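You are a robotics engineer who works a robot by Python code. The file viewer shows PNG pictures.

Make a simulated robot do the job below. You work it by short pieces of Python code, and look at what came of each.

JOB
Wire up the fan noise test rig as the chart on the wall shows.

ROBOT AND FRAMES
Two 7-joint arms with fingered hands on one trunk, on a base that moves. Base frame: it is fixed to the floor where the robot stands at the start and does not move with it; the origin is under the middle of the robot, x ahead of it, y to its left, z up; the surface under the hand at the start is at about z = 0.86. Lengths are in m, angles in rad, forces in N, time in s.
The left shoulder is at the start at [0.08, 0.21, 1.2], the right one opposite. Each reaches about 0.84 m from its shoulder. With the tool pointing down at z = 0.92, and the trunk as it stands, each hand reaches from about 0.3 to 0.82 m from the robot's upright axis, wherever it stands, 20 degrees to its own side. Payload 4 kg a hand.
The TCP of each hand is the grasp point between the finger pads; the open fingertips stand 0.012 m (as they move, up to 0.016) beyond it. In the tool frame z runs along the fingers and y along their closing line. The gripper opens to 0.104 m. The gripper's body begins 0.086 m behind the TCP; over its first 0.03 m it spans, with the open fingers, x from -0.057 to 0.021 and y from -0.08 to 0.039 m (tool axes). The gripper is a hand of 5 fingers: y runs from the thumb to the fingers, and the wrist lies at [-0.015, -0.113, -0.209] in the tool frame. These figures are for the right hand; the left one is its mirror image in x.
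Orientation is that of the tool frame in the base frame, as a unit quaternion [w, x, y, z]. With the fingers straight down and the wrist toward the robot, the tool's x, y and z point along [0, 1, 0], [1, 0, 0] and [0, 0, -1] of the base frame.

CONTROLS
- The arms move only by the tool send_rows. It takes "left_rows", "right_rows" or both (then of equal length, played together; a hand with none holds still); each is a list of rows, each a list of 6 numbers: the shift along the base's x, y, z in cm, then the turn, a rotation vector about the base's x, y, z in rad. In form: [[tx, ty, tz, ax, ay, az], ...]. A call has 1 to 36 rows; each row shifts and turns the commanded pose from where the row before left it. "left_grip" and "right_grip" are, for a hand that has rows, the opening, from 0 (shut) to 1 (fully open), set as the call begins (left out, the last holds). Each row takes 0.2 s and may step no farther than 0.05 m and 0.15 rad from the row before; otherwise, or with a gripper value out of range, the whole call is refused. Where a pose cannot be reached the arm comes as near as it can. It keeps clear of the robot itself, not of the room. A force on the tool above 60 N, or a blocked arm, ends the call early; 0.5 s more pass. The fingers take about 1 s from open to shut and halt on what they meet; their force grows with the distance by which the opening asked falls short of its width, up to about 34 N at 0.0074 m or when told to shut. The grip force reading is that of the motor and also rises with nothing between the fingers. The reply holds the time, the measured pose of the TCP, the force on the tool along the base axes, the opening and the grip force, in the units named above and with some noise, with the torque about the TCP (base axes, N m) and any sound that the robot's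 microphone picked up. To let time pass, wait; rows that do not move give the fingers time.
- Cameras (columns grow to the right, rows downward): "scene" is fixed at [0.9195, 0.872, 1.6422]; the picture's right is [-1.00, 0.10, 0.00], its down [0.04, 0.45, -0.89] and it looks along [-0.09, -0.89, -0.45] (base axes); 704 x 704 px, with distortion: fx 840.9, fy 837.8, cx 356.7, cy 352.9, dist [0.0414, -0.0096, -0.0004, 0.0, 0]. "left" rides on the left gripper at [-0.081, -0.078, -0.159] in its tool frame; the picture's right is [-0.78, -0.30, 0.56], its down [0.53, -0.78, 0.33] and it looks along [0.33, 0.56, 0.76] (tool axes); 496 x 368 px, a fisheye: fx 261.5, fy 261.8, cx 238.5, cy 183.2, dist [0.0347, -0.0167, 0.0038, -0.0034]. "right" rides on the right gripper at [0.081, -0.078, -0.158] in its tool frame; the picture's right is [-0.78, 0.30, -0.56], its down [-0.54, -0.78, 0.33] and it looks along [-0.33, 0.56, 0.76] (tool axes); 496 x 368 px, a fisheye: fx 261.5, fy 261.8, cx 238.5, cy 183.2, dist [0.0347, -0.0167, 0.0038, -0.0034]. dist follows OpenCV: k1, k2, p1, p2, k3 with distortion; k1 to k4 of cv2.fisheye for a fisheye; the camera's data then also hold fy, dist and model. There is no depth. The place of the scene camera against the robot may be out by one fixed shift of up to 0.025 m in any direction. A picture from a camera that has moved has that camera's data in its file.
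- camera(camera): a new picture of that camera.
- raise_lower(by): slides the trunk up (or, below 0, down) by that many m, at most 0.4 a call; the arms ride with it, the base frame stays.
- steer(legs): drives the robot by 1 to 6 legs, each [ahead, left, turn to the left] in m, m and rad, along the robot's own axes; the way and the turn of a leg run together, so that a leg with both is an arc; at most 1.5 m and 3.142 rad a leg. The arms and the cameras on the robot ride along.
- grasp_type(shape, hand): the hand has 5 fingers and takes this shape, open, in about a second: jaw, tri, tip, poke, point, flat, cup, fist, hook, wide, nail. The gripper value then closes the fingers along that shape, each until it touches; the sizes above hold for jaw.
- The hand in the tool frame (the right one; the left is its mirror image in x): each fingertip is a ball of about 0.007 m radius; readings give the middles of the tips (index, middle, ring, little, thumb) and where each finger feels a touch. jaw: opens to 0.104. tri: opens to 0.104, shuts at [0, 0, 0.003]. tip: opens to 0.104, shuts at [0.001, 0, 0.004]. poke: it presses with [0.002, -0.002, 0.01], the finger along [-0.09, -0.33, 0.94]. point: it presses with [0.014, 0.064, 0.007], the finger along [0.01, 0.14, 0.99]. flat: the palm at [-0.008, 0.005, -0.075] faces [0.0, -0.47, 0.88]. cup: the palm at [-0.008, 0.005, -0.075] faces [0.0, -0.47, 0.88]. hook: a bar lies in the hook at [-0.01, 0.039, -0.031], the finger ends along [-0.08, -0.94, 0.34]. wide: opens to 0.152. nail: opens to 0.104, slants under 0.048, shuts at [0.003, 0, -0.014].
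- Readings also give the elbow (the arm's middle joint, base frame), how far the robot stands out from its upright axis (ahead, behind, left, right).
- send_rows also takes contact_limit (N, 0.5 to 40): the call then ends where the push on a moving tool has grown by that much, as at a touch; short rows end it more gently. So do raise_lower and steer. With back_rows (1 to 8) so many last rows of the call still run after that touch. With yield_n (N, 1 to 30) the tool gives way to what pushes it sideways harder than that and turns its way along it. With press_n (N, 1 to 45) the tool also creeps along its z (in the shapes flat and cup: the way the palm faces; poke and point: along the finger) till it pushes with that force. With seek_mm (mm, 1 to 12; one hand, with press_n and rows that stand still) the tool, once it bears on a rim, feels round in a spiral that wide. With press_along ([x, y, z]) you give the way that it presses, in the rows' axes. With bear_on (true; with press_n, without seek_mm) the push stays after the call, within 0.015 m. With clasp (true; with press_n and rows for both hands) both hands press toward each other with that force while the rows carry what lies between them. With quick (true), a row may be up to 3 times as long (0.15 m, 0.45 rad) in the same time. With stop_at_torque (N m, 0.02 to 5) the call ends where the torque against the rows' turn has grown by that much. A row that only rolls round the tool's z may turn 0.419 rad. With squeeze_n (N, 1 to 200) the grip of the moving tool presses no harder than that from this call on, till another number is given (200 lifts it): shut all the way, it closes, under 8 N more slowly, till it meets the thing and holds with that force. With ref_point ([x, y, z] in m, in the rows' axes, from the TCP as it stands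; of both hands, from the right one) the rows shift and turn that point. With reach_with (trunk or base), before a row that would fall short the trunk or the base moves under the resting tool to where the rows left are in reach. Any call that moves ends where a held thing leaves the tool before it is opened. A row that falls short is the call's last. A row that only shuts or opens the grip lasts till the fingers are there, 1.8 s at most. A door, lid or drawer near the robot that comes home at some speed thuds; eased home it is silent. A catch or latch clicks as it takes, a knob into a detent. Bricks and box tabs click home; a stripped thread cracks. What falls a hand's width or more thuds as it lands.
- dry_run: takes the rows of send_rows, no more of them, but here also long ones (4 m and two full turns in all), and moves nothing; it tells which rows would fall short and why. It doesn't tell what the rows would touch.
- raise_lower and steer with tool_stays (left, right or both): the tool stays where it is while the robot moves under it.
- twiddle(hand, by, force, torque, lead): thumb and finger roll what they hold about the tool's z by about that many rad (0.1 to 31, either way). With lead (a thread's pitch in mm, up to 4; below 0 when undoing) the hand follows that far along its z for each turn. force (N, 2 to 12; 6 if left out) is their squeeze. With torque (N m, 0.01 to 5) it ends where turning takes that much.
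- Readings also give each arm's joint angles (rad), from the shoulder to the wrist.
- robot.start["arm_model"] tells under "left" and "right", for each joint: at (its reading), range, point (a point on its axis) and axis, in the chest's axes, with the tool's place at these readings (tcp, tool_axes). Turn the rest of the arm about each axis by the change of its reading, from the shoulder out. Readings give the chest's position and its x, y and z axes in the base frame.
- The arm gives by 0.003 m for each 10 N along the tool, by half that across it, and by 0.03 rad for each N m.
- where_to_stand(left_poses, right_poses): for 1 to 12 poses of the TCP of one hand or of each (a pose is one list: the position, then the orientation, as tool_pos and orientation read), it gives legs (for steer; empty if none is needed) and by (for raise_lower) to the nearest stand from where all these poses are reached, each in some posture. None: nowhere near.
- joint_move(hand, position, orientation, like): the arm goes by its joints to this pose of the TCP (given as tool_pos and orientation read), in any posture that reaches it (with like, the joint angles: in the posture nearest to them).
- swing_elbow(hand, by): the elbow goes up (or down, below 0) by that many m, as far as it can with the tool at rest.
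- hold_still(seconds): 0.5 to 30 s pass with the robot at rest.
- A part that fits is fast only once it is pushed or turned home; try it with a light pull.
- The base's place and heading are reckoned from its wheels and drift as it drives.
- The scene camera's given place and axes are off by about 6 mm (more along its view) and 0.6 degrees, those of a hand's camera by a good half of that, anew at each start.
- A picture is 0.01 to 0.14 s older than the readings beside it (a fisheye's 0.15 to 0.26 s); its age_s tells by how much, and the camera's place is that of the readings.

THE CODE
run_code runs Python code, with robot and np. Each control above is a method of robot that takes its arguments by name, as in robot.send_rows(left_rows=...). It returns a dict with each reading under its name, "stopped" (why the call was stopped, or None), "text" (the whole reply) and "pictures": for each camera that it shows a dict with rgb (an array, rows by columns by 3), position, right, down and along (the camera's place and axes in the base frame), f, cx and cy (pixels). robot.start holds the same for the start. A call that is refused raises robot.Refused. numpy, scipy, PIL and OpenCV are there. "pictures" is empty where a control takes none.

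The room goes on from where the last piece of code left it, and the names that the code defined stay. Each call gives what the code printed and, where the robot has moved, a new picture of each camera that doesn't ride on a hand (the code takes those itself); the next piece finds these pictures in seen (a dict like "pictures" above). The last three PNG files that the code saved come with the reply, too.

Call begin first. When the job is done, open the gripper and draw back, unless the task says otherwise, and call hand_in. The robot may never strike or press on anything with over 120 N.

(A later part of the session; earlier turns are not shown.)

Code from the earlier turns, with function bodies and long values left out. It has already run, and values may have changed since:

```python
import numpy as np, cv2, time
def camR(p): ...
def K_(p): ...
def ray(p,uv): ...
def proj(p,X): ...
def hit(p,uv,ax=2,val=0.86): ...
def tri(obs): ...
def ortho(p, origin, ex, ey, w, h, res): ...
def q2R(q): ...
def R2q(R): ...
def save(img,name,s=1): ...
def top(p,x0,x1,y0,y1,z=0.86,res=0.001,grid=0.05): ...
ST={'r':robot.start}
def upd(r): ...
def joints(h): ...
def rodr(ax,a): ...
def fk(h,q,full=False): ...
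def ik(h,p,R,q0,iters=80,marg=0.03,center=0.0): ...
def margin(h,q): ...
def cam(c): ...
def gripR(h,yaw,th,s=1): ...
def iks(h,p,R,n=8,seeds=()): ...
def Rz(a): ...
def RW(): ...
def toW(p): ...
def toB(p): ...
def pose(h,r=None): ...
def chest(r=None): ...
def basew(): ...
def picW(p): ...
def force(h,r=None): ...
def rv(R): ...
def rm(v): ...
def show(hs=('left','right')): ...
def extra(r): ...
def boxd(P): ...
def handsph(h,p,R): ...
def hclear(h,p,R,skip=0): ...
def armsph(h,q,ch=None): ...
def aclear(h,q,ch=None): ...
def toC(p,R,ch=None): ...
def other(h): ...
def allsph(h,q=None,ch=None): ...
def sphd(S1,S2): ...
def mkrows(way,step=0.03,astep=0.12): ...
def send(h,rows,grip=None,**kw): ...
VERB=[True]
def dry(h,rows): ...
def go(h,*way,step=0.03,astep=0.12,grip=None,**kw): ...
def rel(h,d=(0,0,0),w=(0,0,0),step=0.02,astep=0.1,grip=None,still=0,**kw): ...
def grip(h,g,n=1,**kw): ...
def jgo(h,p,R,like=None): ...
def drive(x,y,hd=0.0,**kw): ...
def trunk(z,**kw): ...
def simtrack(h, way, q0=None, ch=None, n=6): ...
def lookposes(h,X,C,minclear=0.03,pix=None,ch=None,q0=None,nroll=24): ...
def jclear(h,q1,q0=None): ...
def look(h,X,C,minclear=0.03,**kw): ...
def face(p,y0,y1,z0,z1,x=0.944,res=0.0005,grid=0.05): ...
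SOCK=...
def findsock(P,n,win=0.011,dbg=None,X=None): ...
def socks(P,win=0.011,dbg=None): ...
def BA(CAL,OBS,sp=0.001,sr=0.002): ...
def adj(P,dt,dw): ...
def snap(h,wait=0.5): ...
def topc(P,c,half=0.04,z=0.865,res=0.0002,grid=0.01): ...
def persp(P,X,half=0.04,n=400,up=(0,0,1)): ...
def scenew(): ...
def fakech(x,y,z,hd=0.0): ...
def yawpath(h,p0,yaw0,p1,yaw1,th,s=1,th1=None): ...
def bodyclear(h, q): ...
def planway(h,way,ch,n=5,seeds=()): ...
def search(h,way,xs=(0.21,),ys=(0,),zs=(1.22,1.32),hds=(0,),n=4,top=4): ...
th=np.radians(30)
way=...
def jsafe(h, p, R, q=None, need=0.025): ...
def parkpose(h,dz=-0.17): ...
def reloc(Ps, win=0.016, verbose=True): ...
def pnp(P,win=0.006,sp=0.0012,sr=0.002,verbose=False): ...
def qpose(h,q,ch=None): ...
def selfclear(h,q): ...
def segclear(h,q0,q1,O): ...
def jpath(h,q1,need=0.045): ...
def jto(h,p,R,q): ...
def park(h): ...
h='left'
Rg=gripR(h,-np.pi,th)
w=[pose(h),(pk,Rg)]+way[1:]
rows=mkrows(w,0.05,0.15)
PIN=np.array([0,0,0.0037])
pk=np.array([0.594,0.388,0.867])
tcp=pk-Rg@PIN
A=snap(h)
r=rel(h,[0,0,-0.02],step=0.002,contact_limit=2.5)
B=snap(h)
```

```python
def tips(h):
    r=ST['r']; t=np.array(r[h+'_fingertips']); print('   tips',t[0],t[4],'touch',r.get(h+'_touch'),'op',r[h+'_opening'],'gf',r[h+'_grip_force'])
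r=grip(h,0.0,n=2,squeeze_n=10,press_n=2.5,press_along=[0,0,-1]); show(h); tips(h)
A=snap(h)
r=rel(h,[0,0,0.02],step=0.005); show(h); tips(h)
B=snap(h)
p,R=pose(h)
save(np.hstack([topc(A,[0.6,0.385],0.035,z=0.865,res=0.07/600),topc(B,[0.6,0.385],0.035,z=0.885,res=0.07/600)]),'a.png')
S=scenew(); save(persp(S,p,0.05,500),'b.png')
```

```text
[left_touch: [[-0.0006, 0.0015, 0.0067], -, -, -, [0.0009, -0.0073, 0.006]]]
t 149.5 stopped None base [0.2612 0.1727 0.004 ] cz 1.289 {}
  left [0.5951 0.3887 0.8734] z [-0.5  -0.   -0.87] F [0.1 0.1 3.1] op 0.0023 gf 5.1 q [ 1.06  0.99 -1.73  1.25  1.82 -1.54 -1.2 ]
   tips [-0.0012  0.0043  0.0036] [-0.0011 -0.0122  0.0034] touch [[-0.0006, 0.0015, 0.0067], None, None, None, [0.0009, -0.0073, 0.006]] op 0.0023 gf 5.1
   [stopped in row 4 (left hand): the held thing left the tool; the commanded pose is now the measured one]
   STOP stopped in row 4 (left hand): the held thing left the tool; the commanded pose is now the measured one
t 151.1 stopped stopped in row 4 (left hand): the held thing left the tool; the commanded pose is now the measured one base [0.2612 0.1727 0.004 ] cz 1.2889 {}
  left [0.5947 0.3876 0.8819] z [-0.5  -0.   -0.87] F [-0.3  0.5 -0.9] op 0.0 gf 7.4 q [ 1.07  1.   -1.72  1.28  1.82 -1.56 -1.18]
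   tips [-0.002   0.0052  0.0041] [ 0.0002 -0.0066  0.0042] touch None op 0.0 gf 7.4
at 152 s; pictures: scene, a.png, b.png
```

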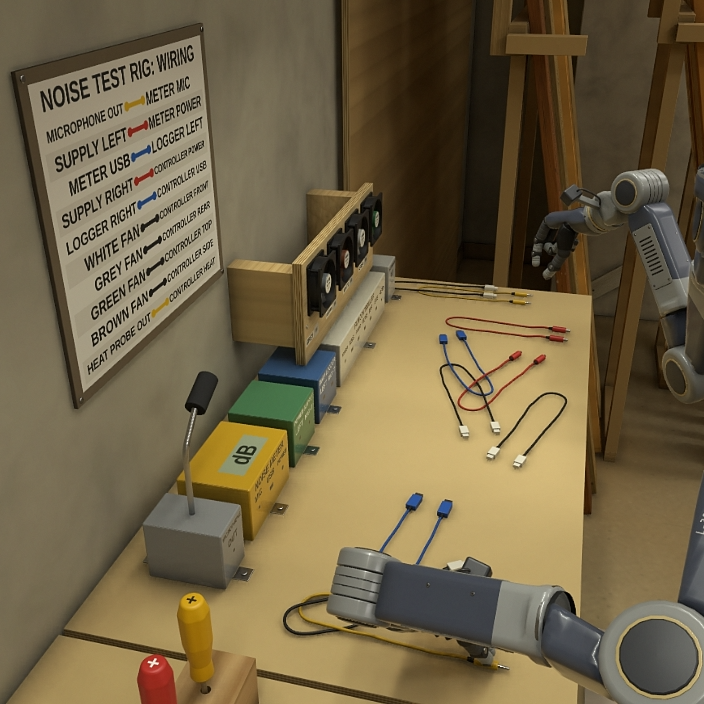

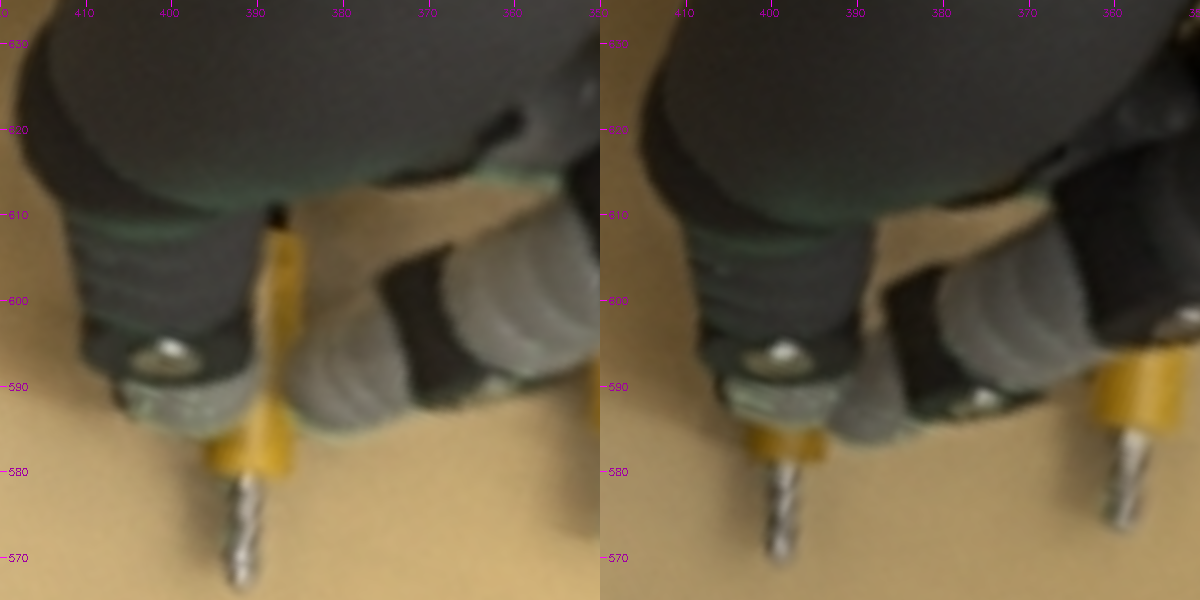

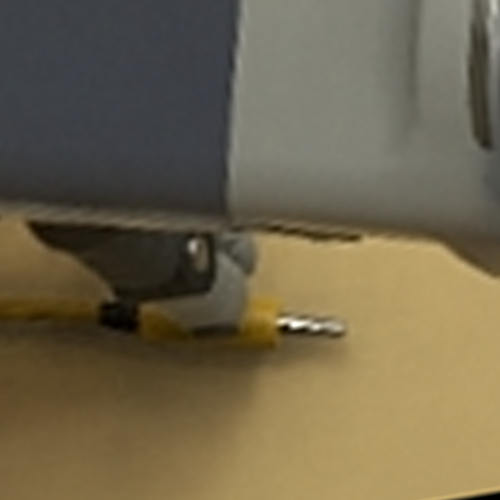

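```python
rel(h,[0,0,0.04],grip=0.2)
r=upd(robot.grasp_type(shape='nail',hand=h)); grip(h,0.21,n=3); tips(h); print(ST['r'][h+'_fingertips'])
PIN=np.array([-0.003,0,-0.0145])
pk=np.array([0.594,0.390,0.869]); tcp=pk-Rg@PIN
go(h,(tcp+[0,0,0.02],Rg),step=0.015); show(h)
A=snap(h)
r=rel(h,[0,0,-0.03],step=0.002,contact_limit=2.5); show(h); tips(h)
B=snap(h)
p,R=pose(h); print('pinch',p+R@PIN)
S=scenew()
save(np.hstack([topc(P,[0.6,0.385],0.035,z=0.865,res=0.07/500) for P in (A,B)]+[persp(S,p,0.05,500)]),'a.png')
```

```text
tips [-0.003   0.0174 -0.0132] [-0.0024 -0.0176 -0.0148] touch None op 0.0203 gf 0.0
[[-0.003, 0.0174, -0.0132], [0.0088, -0.0046, -0.0469], [0.0245, -0.008, -0.0552], [0.0368, -0.008, -0.0612], [-0.0024, -0.0176, -0.0148]]
t 157.9 stopped None base [0.2612 0.1727 0.004 ] cz 1.289 {}
  left [0.5896 0.3916 0.8735] z [-0.5  -0.   -0.87] F [ 0.2 -0.2  0.4] op 0.0204 gf 0.0 q [ 1.09  0.98 -1.73  1.29  1.8  -1.56 -1.19]
   [stopped in row 12 (left hand): the force on the tool changed by as much as was asked; the commanded pose now lies on the row's line, as far along as the tool got]
   STOP stopped in row 12 (left hand): the force on the tool changed by as much as was asked; the commanded pose now lies on the row's line, as far along as the tool got
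t 161.3 stopped stopped in row 12 (left hand): the force on the tool changed by as much as was asked; the commanded pose now lies on the row's line, as far along as the tool got base [0.2612 0.1727 0.004 ] cz 1.2895 {}
  left [0.5889 0.3895 0.8547] z [-0.5   0.   -0.87] F [-0.   0.1 -0.5] op 0.021 gf 0.0 q [ 1.07  0.95 -1.75  1.23  1.79 -1.53 -1.23]
   tips [-0.003   0.0174 -0.0132] [-0.0018 -0.0187 -0.0152] touch None op 0.021 gf 0.0
pinch [0.5935 0.3893 0.8688]
at 162 s; pictures: scene, a.png
```

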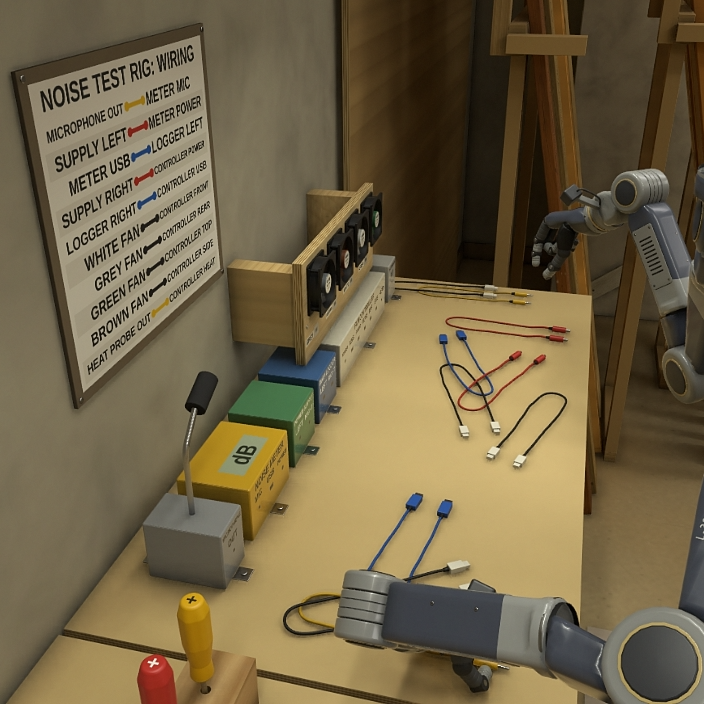

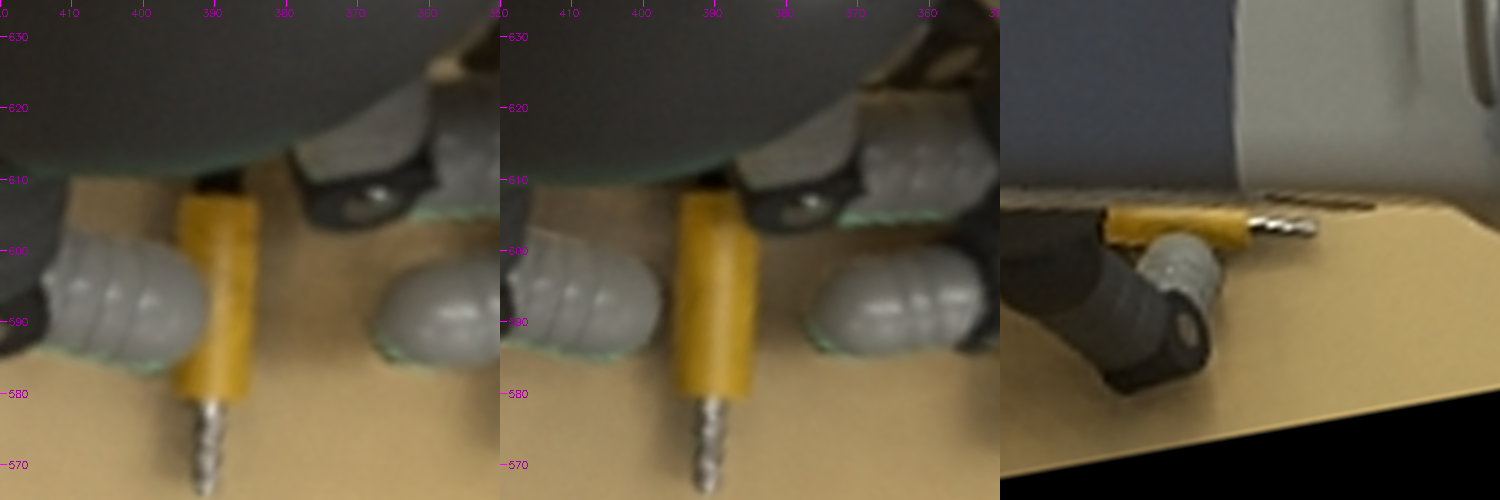

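```python
r=grip(h,0.21,n=3,press_n=3,press_along=[0,0,-1]); show(h); tips(h)
r=grip(h,0.0,n=2,squeeze_n=5,press_n=3,press_along=[0,0,-1]); show(h); tips(h)
A=snap(h)
r=rel(h,[0,0,0.02],step=0.005); show(h); tips(h)
B=snap(h)
p,R=pose(h); S=scenew()
save(np.hstack([topc(A,[0.6,0.385],0.035,z=0.865,res=0.07/500),topc(B,[0.6,0.385],0.035,z=0.885,res=0.07/500),persp(S,p,0.05,500)]),'a.png')
```

```text
[left_touch: [[0.003, 0.0204, -0.0078], -, -, -, [0.0019, -0.0206, -0.0066]]]
t 162.6 stopped None base [0.2612 0.1727 0.004 ] cz 1.2896 {}
  left [0.5894 0.3904 0.8542] z [-0.5   0.   -0.87] F [0.2 0.6 2.4] op 0.021 gf 0.0 q [ 1.07  0.95 -1.75  1.23  1.78 -1.53 -1.24]
   tips [-0.003   0.0174 -0.0132] [-0.0018 -0.0187 -0.0152] touch [[0.003, 0.0204, -0.0078], None, None, None, [0.0019, -0.0206, -0.0066]] op 0.021 gf 0.0
   [left_touch: [[-0.0002, 0.007, -0.0084], -, -, -, [-0.0006, -0.009, -0.0105]]]
t 163.6 stopped None base [0.2612 0.1727 0.004 ] cz 1.2896 {}
  left [0.5892 0.3904 0.8541] z [-0.5  -0.   -0.87] F [-0.2 -0.1  2.8] op 0.0055 gf 4.0 q [ 1.07  0.95 -1.75  1.23  1.78 -1.53 -1.24]
   tips [-0.0037  0.008  -0.0123] [-0.003  -0.0131 -0.0149] touch [[-0.0002, 0.007, -0.0084], None, None, None, [-0.0006, -0.009, -0.0105]] op 0.0055 gf 4.0
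   [left_touch: [[-0.0022, 0.0017, -0.0123], -, -, -, [-0.002, -0.0068, -0.0129]]]
t 165.5 stopped None base [0.2612 0.1727 0.004 ] cz 1.2895 {}
  left [0.5882 0.3909 0.8745] z [-0.5   0.   -0.87] F [ 0.3 -0.1  0.6] op 0.0036 gf 2.9 q [ 1.09  0.98 -1.74  1.29  1.79 -1.55 -1.19]
   tips [-0.0042  0.0075 -0.0132] [-0.003  -0.0131 -0.0149] touch [[-0.0022, 0.0017, -0.0123], None, None, None, [-0.002, -0.0068, -0.0129]] op 0.0036 gf 2.9
at 166 s; pictures: scene, a.png
```

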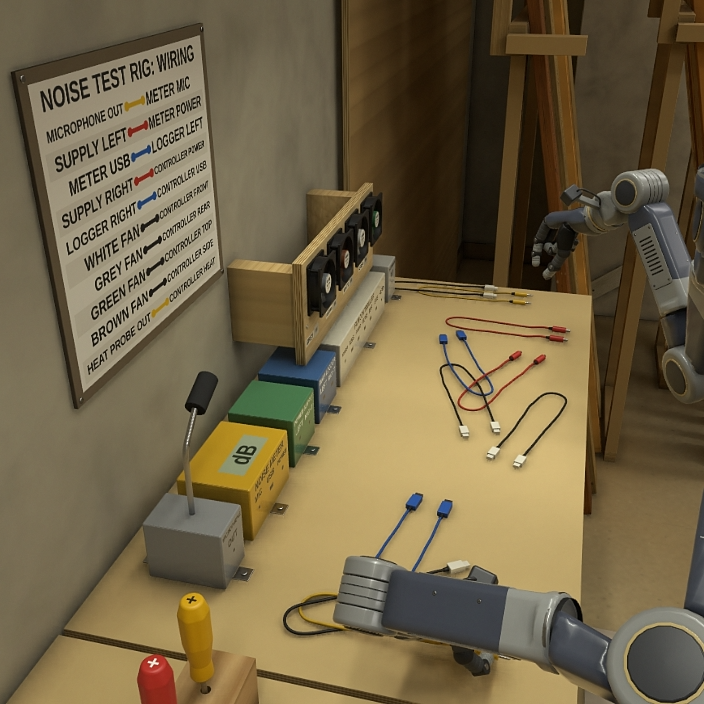

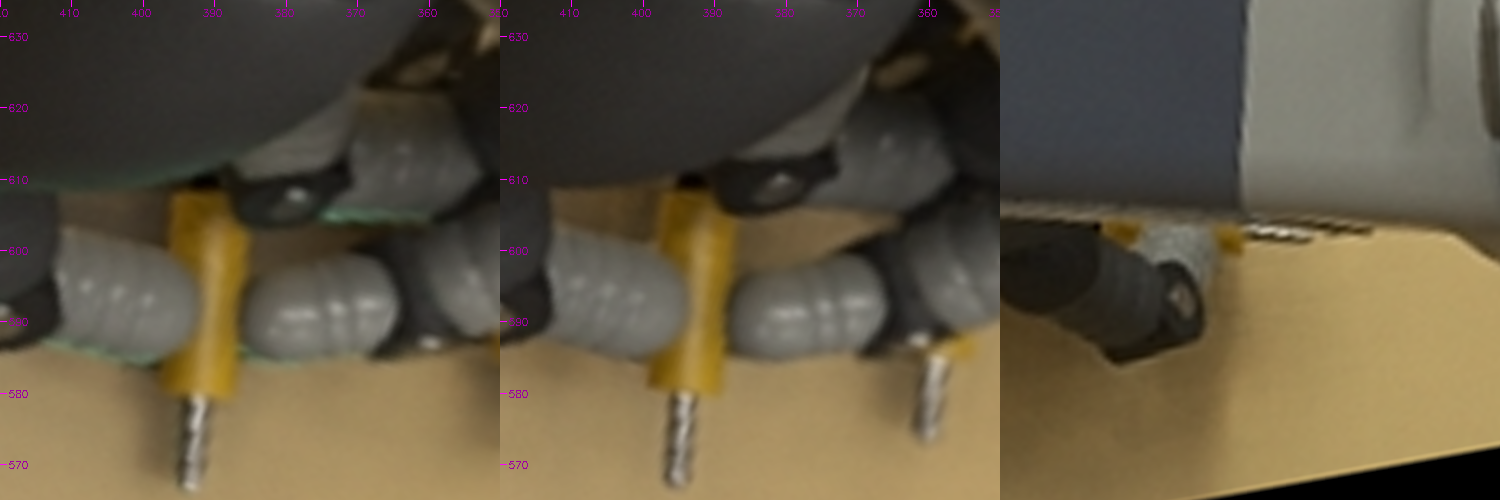

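```python
r=rel(h,[0,0,-0.013],step=0.005); tips(h)
ims=[]
for sq in (8,12,18):
    r=grip(h,0.0,n=4,squeeze_n=sq); tips(h)
    B=snap(h); ims.append(topc(B,[0.6,0.385],0.035,z=0.872,res=0.07/400))
    if r['stopped']: break
save(np.hstack(ims),'a.png')
```

```text
[left_touch: [[-0.0018, 0.0017, -0.0119], -, -, -, [-0.002, -0.0069, -0.014]]]
   tips [-0.0042  0.0075 -0.0132] [-0.003  -0.0131 -0.0149] touch [[-0.0018, 0.0017, -0.0119], None, None, None, [-0.002, -0.0069, -0.014]] op 0.0036 gf 2.5
   [left_touch: [[-0.0033, 0.0022, -0.0114], -, -, -, [-0.003, -0.0063, -0.0117]]]
   tips [-0.0042  0.0075 -0.0132] [-0.003  -0.0131 -0.0149] touch [[-0.0033, 0.0022, -0.0114], None, None, None, [-0.003, -0.0063, -0.0117]] op 0.0034 gf 3.4
   [left_touch: [[-0.0038, 0.0013, -0.0113], -, -, -, [-0.0024, -0.0069, -0.0113]]]
   tips [-0.0042  0.0075 -0.0132] [-0.003  -0.0131 -0.0149] touch [[-0.0038, 0.0013, -0.0113], None, None, None, [-0.0024, -0.0069, -0.0113]] op 0.0031 gf 5.4
   [left_touch: [[-0.003, 0.002, -0.0115], -, -, -, [-0.0031, -0.0069, -0.0116]]]
   tips [-0.0042  0.0075 -0.0132] [-0.0024 -0.0114 -0.015 ] touch [[-0.003, 0.002, -0.0115], None, None, None, [-0.0031, -0.0069, -0.0116]] op 0.0023 gf 7.8
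at 171 s; pictures: scene, a.png
```

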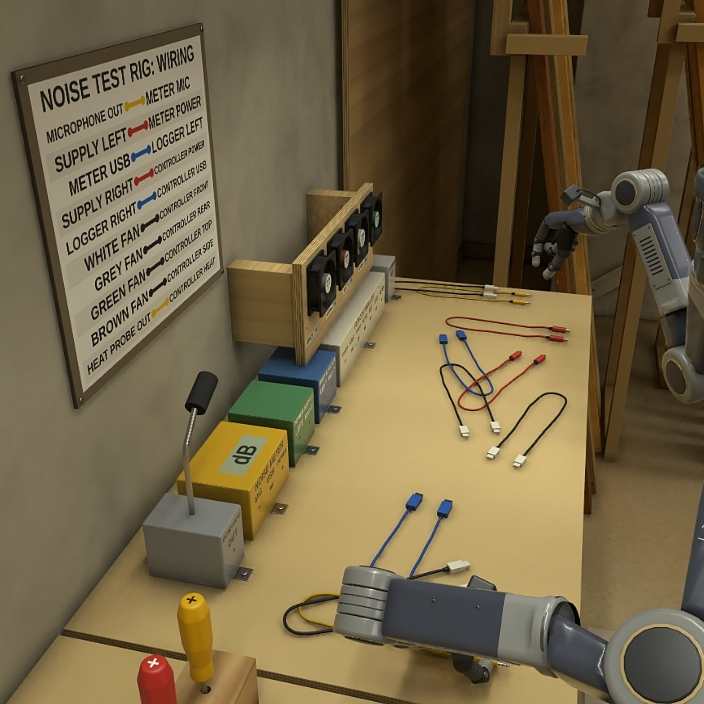

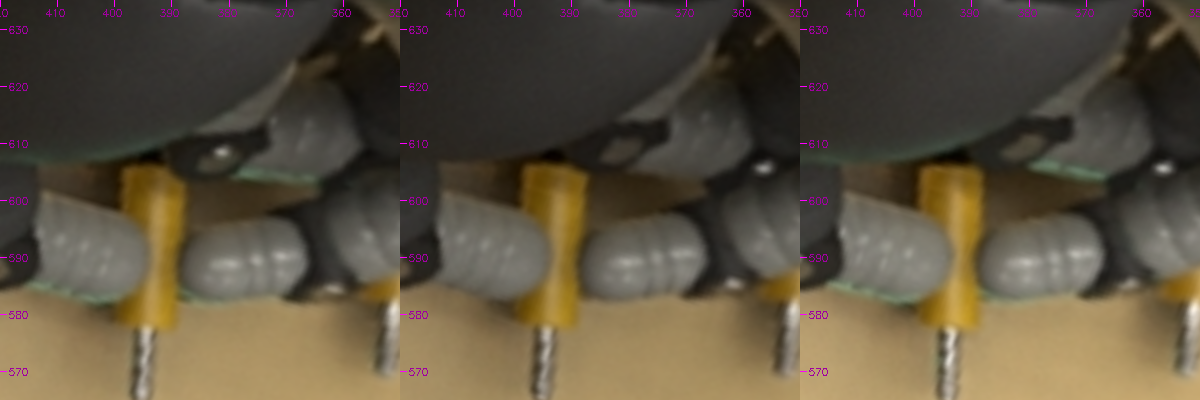

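```python
VERB[0]=False
grip(h,0.0,n=1,squeeze_n=12)
def pinch(h):
    p,R=pose(h); return p+R@(PIN*[1 if h=='left' else -1,1,1])
def tcpfor(h,pin,R): return np.array(pin)-R@(PIN*[1 if h=='left' else -1,1,1])
rel(h,[0,0,0.04],step=0.01); tips(h)
p0=pinch(h)
w=[(tcpfor(h,p,R),R) for p,R in yawpath(h,p0,-np.pi,[0.82,0.3165,0.91],0,th)][1:]
go(h,*w[:3],step=0.015,astep=0.08); show(h); tips(h)
S1=scenew()
go(h,*w[3:],step=0.015,astep=0.08); show(h); tips(h)
A=snap(h); S=scenew()
save(np.hstack([cv2.resize(A['rgb'],(744,552),interpolation=cv2.INTER_CUBIC),persp(S1,[0.72,0.33,0.88],0.2,552),persp(S,pinch(h),0.05,552)]),'a.png')
```

```text
tips [-0.0035  0.0059 -0.0131] [-0.0024 -0.0114 -0.015 ] touch [[-0.0028, 0.0022, -0.0115], None, None, None, [-0.0016, -0.007, -0.0117]] op 0.0027 gf 5.2
t 178.0 stopped None base [0.2612 0.1727 0.004 ] cz 1.2891 {}
  left [0.7073 0.3488 0.898 ] z [-0.   -0.5  -0.87] F [-0.5  0.2  0.6] op 0.0027 gf 5.4 q [ 1.58  0.71 -1.88  1.79  0.91 -0.77  0.43]
   tips [-0.0035  0.0059 -0.0131] [-0.0024 -0.0114 -0.015 ] touch [[-0.0031, 0.0021, -0.0108], None, None, None, [-0.0023, -0.0068, -0.012]] op 0.0027 gf 5.4
t 183.9 stopped None base [0.2612 0.1727 0.004 ] cz 1.2904 {}
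  left [0.8245 0.3157 0.8961] z [ 0.5   0.01 -0.86] F [-0.8 -0.5  0.3] op 0.0023 gf 5.2 q [ 0.12  0.61 -0.97  1.25 -0.31 -1.74  2.44]
   tips [-0.004   0.0077 -0.0125] [-0.0024 -0.0114 -0.015 ] touch [[-0.0018, 0.0023, -0.0099], None, None, None, [-0.0035, -0.0071, -0.0102]] op 0.0023 gf 5.2
at 184 s; pictures: scene, a.png
```

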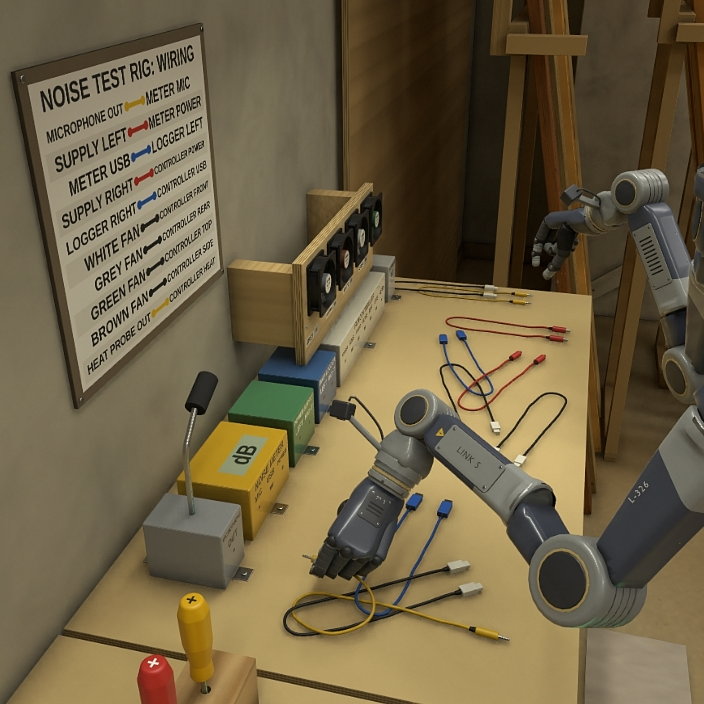

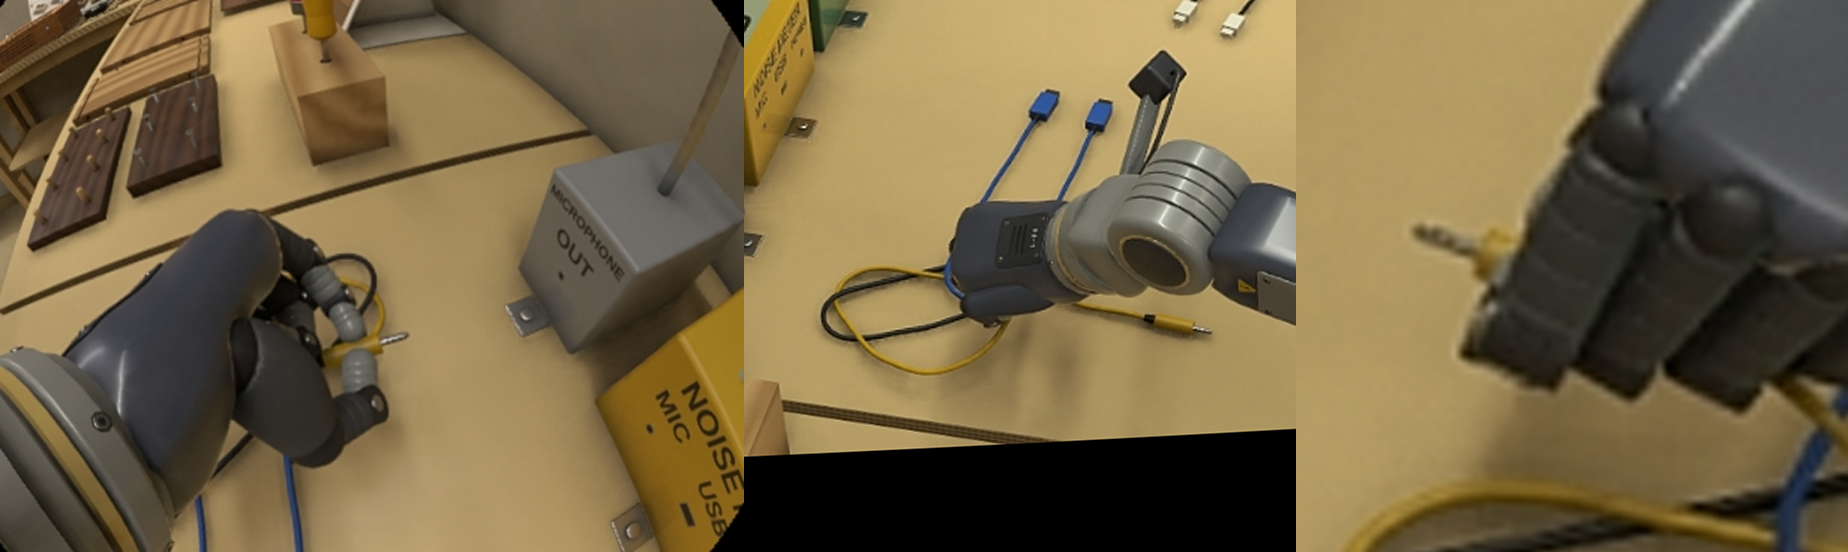

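```python
lib11=r'''
def seesegs(C,X,S):
    # least gap between the line of sight and the spheres S
    d=X-C; L=np.linalg.norm(d); d=d/L; t=np.clip((S[0]-C)@d,0,L); return (np.linalg.norm(S[0]-C-t[:,None]*d,axis=1)-S[1]).min()
def obsposes(h,X,Cs,minclear=0.04,nroll=16):
    out=[]; O=allsph(other(h))
    for k,C in enumerate(Cs):
        C=np.array(C,float)
        if seesegs(C,np.array(X),(O[0][3:],O[1][3:]))<0.004: continue
        for sc,p,R,q,c in lookposes(h,X,C,minclear,nroll=nroll,pix=([(130,90),(90,170),(215,60)] if h=='right' else [(350,90),(390,170),(265,60)])):
            if sphd(allsph(h,q),O)<0.04 or selfclear(h,q)<0.03: continue
            out.append((sc+0.15*k,p,R,q,c,C))
    out.sort(key=lambda t:t[0]); return out
'''
open('lib11.py','w').write(lib11); exec(lib11)
X=pinch(h)+[0.02,0,0]
t=time.time()
o=obsposes('right',X,[X+[0,-0.24,0.07],X+[-0.04,-0.25,0.09],X+[0,-0.28,0.12],X+[-0.06,-0.3,0.12]]); print(time.time()-t)
for a in o[:6]: print(round(a[0],2),a[1],a[2][:,2].round(2),a[3].round(2),round(a[4],3),a[5]-X)
```

```text
0.9945034980773926
2.89 [0.9194 0.1488 1.0116] [ 0.81  0.26 -0.52] [ 0.46  0.88 -1.03  1.16  1.47 -0.82 -2.14] 0.058 [-0.06 -0.3   0.12]
3.25 [0.897  0.1699 1.0349] [ 0.45  0.7  -0.56] [ 0.28  0.89 -0.67  0.71  2.05 -1.24 -2.17] 0.068 [-0.06 -0.3   0.12]
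at 184 s; pictures: none, as the robot has not moved
```

```python
_,p,R,q,c,C=o[0]
jto('right',p,R,q)
B=snap('right'); A=snap('left',0); tips('left')
reloc([A,B])
A,n=pnp(A,verbose=True); B,n=pnp(B,verbose=True)
def sidec(P,c,half=0.03,n=500,grid=0.01):
    # vertical plane y=c[1], x to the right, z up
    res=2*half/n; x0=c[0]-half; z1=c[2]+half
    im=ortho(P,[x0,c[1],z1],[1,0,0],[0,0,-1],2*half,2*half,res).copy()
    for x in np.arange(np.ceil(x0/grid)*grid,x0+2*half,grid):
        u=int(round((x-x0)/res)); cv2.line(im,(u,0),(u,6),(255,0,255),1); cv2.putText(im,'%d'%round(x*1000),(u-12,16),0,0.33,(160,0,160),1)
    for z in np.arange(np.ceil((z1-2*half)/grid)*grid,z1,grid):
        v=int(round((z1-z)/res)); cv2.line(im,(0,v),(6,v),(255,0,255),1); cv2.putText(im,'%d'%round(z*1000),(8,v+4),0,0.33,(160,0,160),1)
    return im
c=pinch('left')+[0.012,0,0]; print(c)
save(np.hstack([topc(A,c,0.03,z=c[2],res=0.06/500),sidec(B,c),cv2.resize(B['rgb'],(674,500))]),'a.png')
```

```text
[left_touch: [[-0.0019, 0.0015, -0.0103], -, -, -, [-0.0023, -0.0069, -0.0103]]]
   [left_touch: [[-0.0017, 0.0012, -0.0098], -, -, -, [-0.0031, -0.0072, -0.0098]]]
   [left_touch: [[-0.0032, 0.0018, -0.0105], -, -, -, [-0.0033, -0.0065, -0.0096]]]
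   tips [-0.004   0.0077 -0.0125] [-0.0049 -0.0119 -0.0148] touch [[-0.0036, 0.0016, -0.0103], None, None, None, [-0.0038, -0.0068, -0.0098]] op 0.0022 gf 4.8
reloc n=8 [ 0.2  2.9 -0.1 -4.8] rms px 0.15
pnp left ['mic_out', 'm_mic', 'm_usb'] [ 0.2 -0.2 -0.2] [-0.2 -0.5 -0.9]
pnp right ['mic_out', 'm_mic', 'm_usb', 'm_pow', 's_left'] [ 0.6 -0.1 -0.7] [0.9 1.9 0.7]
[0.8321 0.3178 0.9092]
at 190 s; pictures: scene, a.png
```

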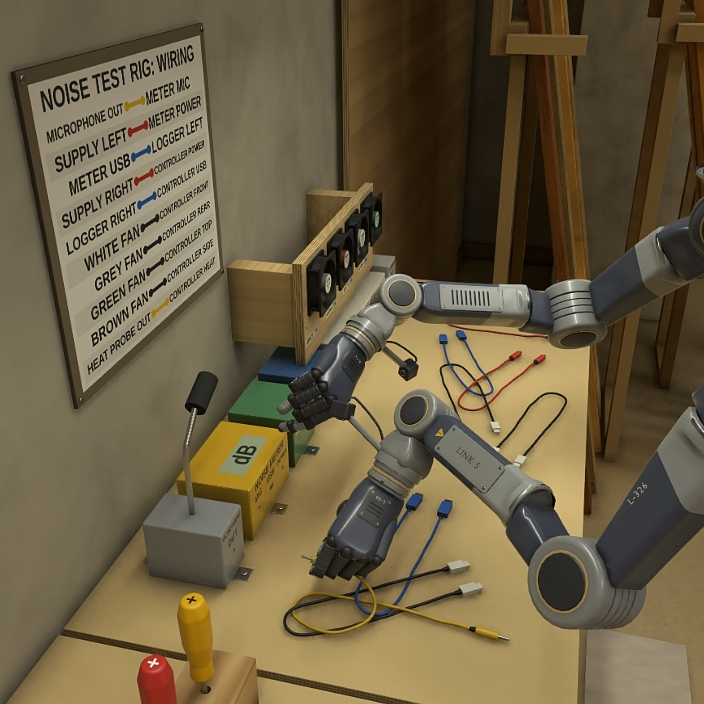

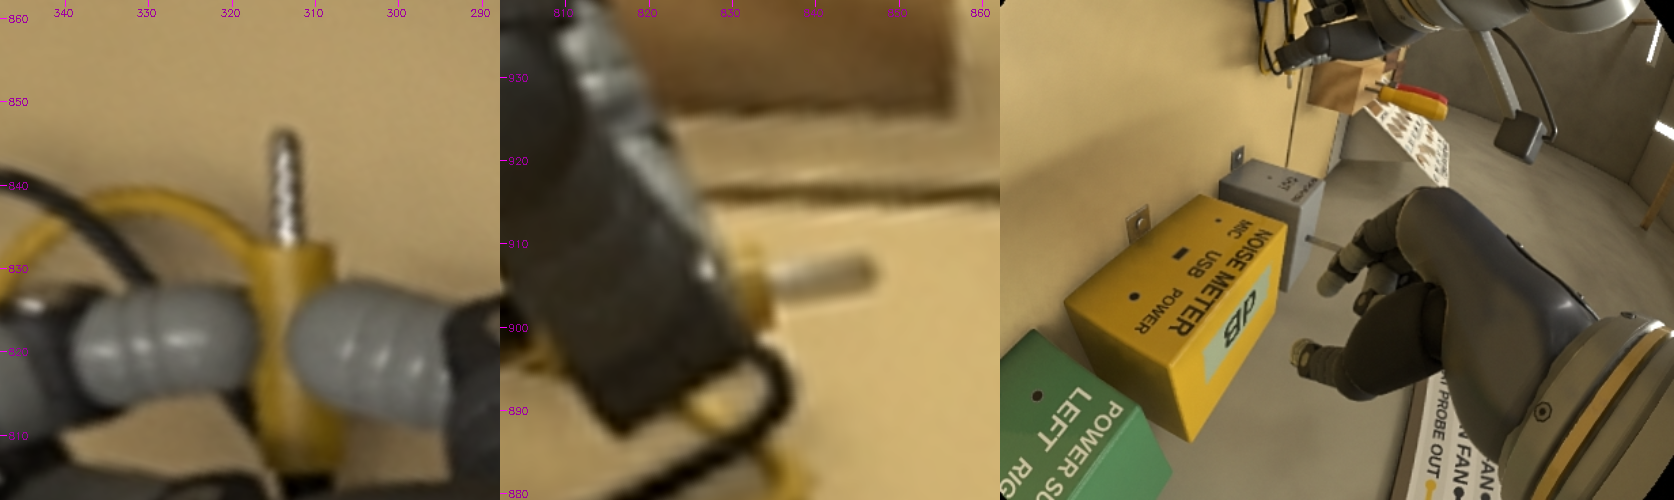

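```python
lib12=r'''
def crop2uv(P,kind,c,half,n,uv):
    res=2*half/n; u,v=uv
    X=[c[0]+half-v*res,c[1]+half-u*res,c[2]] if kind=='top' else [c[0]-half+u*res,c[1],c[2]+half-v*res]
    return proj(P,X)[0]
def tri2(A,B,c,ua,ub,half=0.03,n=500):
    X,e=tri([(A,crop2uv(A,'top',c,half,n,ua)),(B,crop2uv(B,'side',c,half,n,ub))]); return X,e
def alignR(d,to=(1,0,0)):
    d=np.array(d)/np.linalg.norm(d); ax=np.cross(d,to); s=np.linalg.norm(ax)
    return rm(ax/max(s,1e-9)*np.arctan2(s,d@np.array(to,float)))
def movetip(h,tip,target,dR=np.eye(3),step=0.012,astep=0.06,**kw):
    # relative move that takes the point tip (riding with the tool) to target and turns by dR
    p,R=pose(h); p1=np.array(target)+dR@(p-np.array(tip))
    return send(h,mkrows([(p,R),(p1,dR@R)],step,astep),**kw)
'''
open('lib12.py','w').write(lib12); exec(lib12)
T,e1=tri2(A,B,c,(284,128),(378,272)); Rt,e2=tri2(A,B,c,(287,245),(275,286))
d=(T-Rt)/np.linalg.norm(T-Rt); print(T,Rt,e1,e2,d,np.linalg.norm(T-Rt))
p,R=pose('left'); print('tool frame',R.T@(T-p),R.T@(Rt-p))
dR=alignR([d[0],d[1],0.12])
p1=np.array(SOCK['mic_out']-[0.006,0,0])+dR@(p-T); 
print('clear',hclear('left',p1+[0.02,0,0],dR@R),sphd(handsph('left',p1+[0.02,0,0],dR@R),allsph('right')))
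```

```text
[0.8469 0.3143 0.908 ] [0.8338 0.3146 0.9062] [array([-0.2,  0. ]), array([-0. ,  0.1])] [array([ 1. , -0.2]), array([ 0.1, -0.6])] [ 0.9909 -0.0218  0.1331] 0.013189079382963044
tool frame [-0.0255 -0.0035 -0.    ] [-0.0133 -0.0032 -0.0051]
clear 0.002838803702168503 -0.0173659344887172
at 190 s; pictures: none, as the robot has not moved
```

```python
rel('right',[-0.02,-0.09,0.0],step=0.04)
print('clear',sphd(handsph('left',p1+[0.02,0,0],dR@R),allsph('right')))
movetip('left',T,SOCK['mic_out']-[0.006,0,0],dR); show('left'); tips('left')
B=snap('right'); A=snap('left',0); A,n=pnp(A,verbose=True); B,n=pnp(B,verbose=True); S=scenew()
c=SOCK['mic_out']-[0.012,0,0]
save(np.hstack([topc(A,c,0.03,z=c[2],res=0.06/500),sidec(B,c),persp(S,c,0.04,500)]),'a.png')
```

```text
clear 0.05639883457630325
t 193.2 stopped None base [ 0.2613  0.1756 -0.0008] cz 1.2895 {}
  left [0.9102 0.3183 0.8911] z [ 0.4   0.01 -0.92] F [-0.2 -0.1  0.4] op 0.0023 gf 5.9 q [-0.08  0.92 -0.84  0.71 -0.1  -1.57  2.37]
   tips [-0.0043  0.0051 -0.0133] [-0.0049 -0.0119 -0.0148] touch [[-0.0025, 0.0024, -0.0097], None, None, None, [-0.0029, -0.0068, -0.0098]] op 0.0023 gf 5.9
pnp right ['m_mic', 'm_usb', 'm_pow', 's_left', 's_right'] [-1.  -0.8  0.3] [1.3 1.2 0.4]
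at 194 s; pictures: scene, a.png
```

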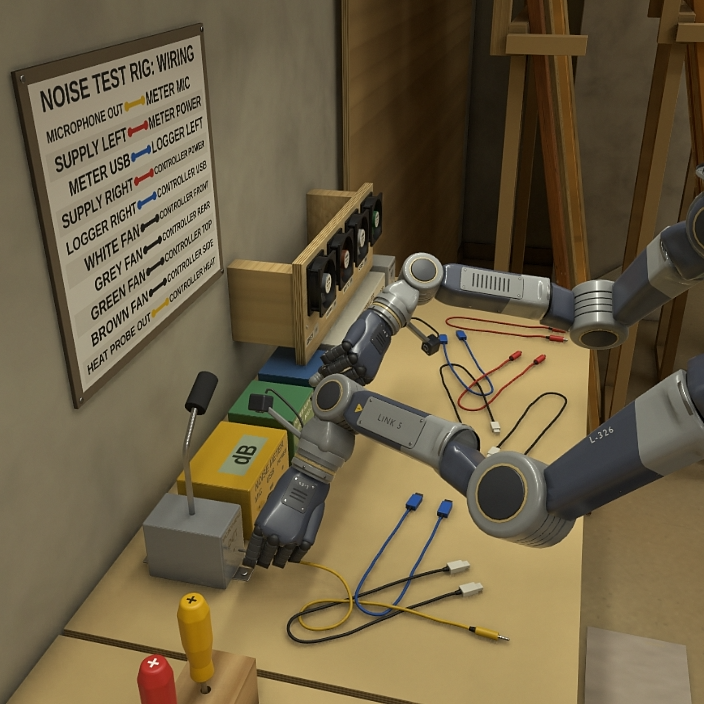

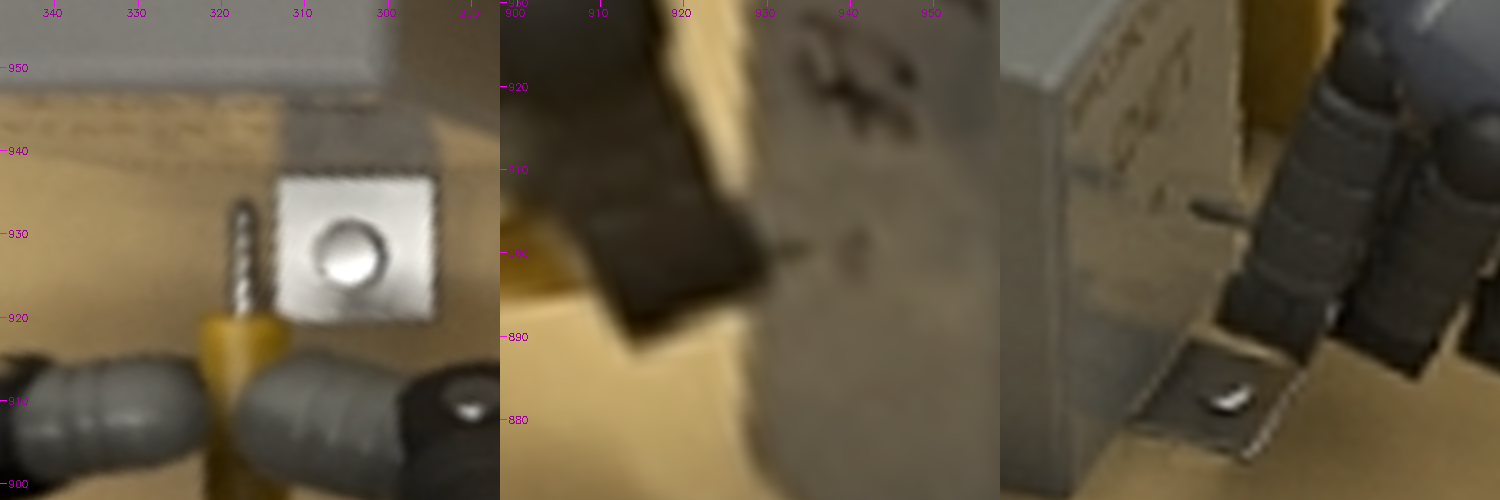

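```python
VERB[0]=True
p0=pose('left')[0]
r=rel('left',[0.021,-0.0004,0],step=0.0015,contact_limit=4); show('left'); tips('left'); print('moved',pose('left')[0]-p0)
B=snap('right',0.5); A=snap('left',0); S=scenew(); show('left')
save(np.hstack([topc(A,c,0.03,z=c[2],res=0.06/500),sidec(B,c),persp(S,c,0.04,500)]),'a.png')
```

```text
[left_touch: [[-0.0049, 0.0021, -0.0085], -, -, -, [-0.0003, -0.0071, -0.0086]] | stopped in row 12 (left hand): the force on the tool changed by as much as was asked; the commanded pose now lies on the row's line, as far along as the tool got]
   STOP stopped in row 12 (left hand): the force on the tool changed by as much as was asked; the commanded pose now lies on the row's line, as far along as the tool got
t 196.6 stopped stopped in row 12 (left hand): the force on the tool changed by as much as was asked; the commanded pose now lies on the row's line, as far along as the tool got base [ 0.2613  0.1756 -0.0008] cz 1.2894 {}
  left [0.9231 0.3184 0.8909] z [ 0.39  0.01 -0.92] F [-2.  1.  1.] op 0.0016 gf 11.7 q [-0.12  0.96 -0.82  0.61 -0.09 -1.52  2.36]
   tips [-0.0067  0.006  -0.0139] [-0.002  -0.0121 -0.0152] touch [[-0.0049, 0.0021, -0.0085], None, None, None, [-0.0003, -0.0071, -0.0086]] op 0.0016 gf 11.7
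moved [ 0.0125  0.0002 -0.0001]
t 197.4 stopped None base [ 0.2613  0.1756 -0.0008] cz 1.2894 {}
  left [0.9231 0.3184 0.8909] z [ 0.39  0.01 -0.92] F [-2.2  2.1 -0.1] op 0.0016 gf 12.2 q [-0.12  0.96 -0.82  0.61 -0.09 -1.52  2.36]
at 197 s; pictures: scene, a.png
```

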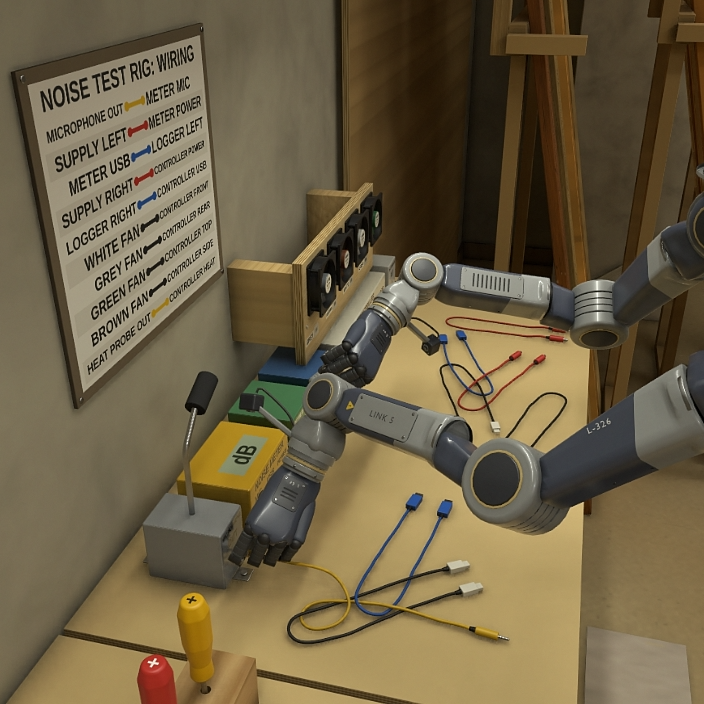

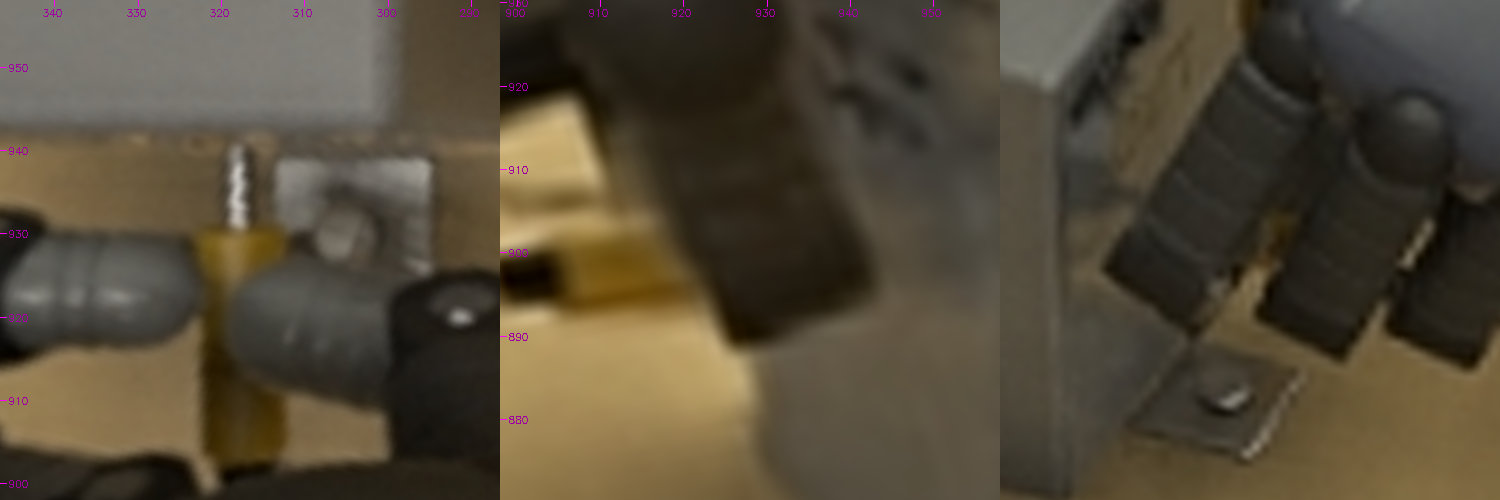

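```python
r=grip('left',0.18,n=2); tips('left'); show('left')
B=snap('right',0.5); A=snap('left',0)
print(pinch('left'))
r=rel('left',[-0.004,0.001,-0.006],step=0.004)
B2=snap('right',0.5); A2=snap('left',0); print(pinch('left'))
save(np.hstack([topc(A,c,0.03,z=c[2],res=0.06/400),sidec(B,c,n=400),topc(A2,c,0.03,z=c[2],res=0.06/400),sidec(B2,c,n=400)]),'a.png')
```

```text
tips [-0.003   0.0167 -0.0124] [-0.0025 -0.0165 -0.016 ] touch None op 0.0178 gf 0.1
t 199.7 stopped None base [ 0.2613  0.1756 -0.0008] cz 1.2904 {}
  left [0.9218 0.3165 0.891 ] z [ 0.4   0.01 -0.92] F [-0.4  0.3  0. ] op 0.0178 gf 0.1 q [-0.12  0.96 -0.82  0.61 -0.09 -1.52  2.36]
[0.919  0.3164 0.9056]
[0.9153 0.3189 0.9004]
at 201 s; pictures: scene, a.png
```

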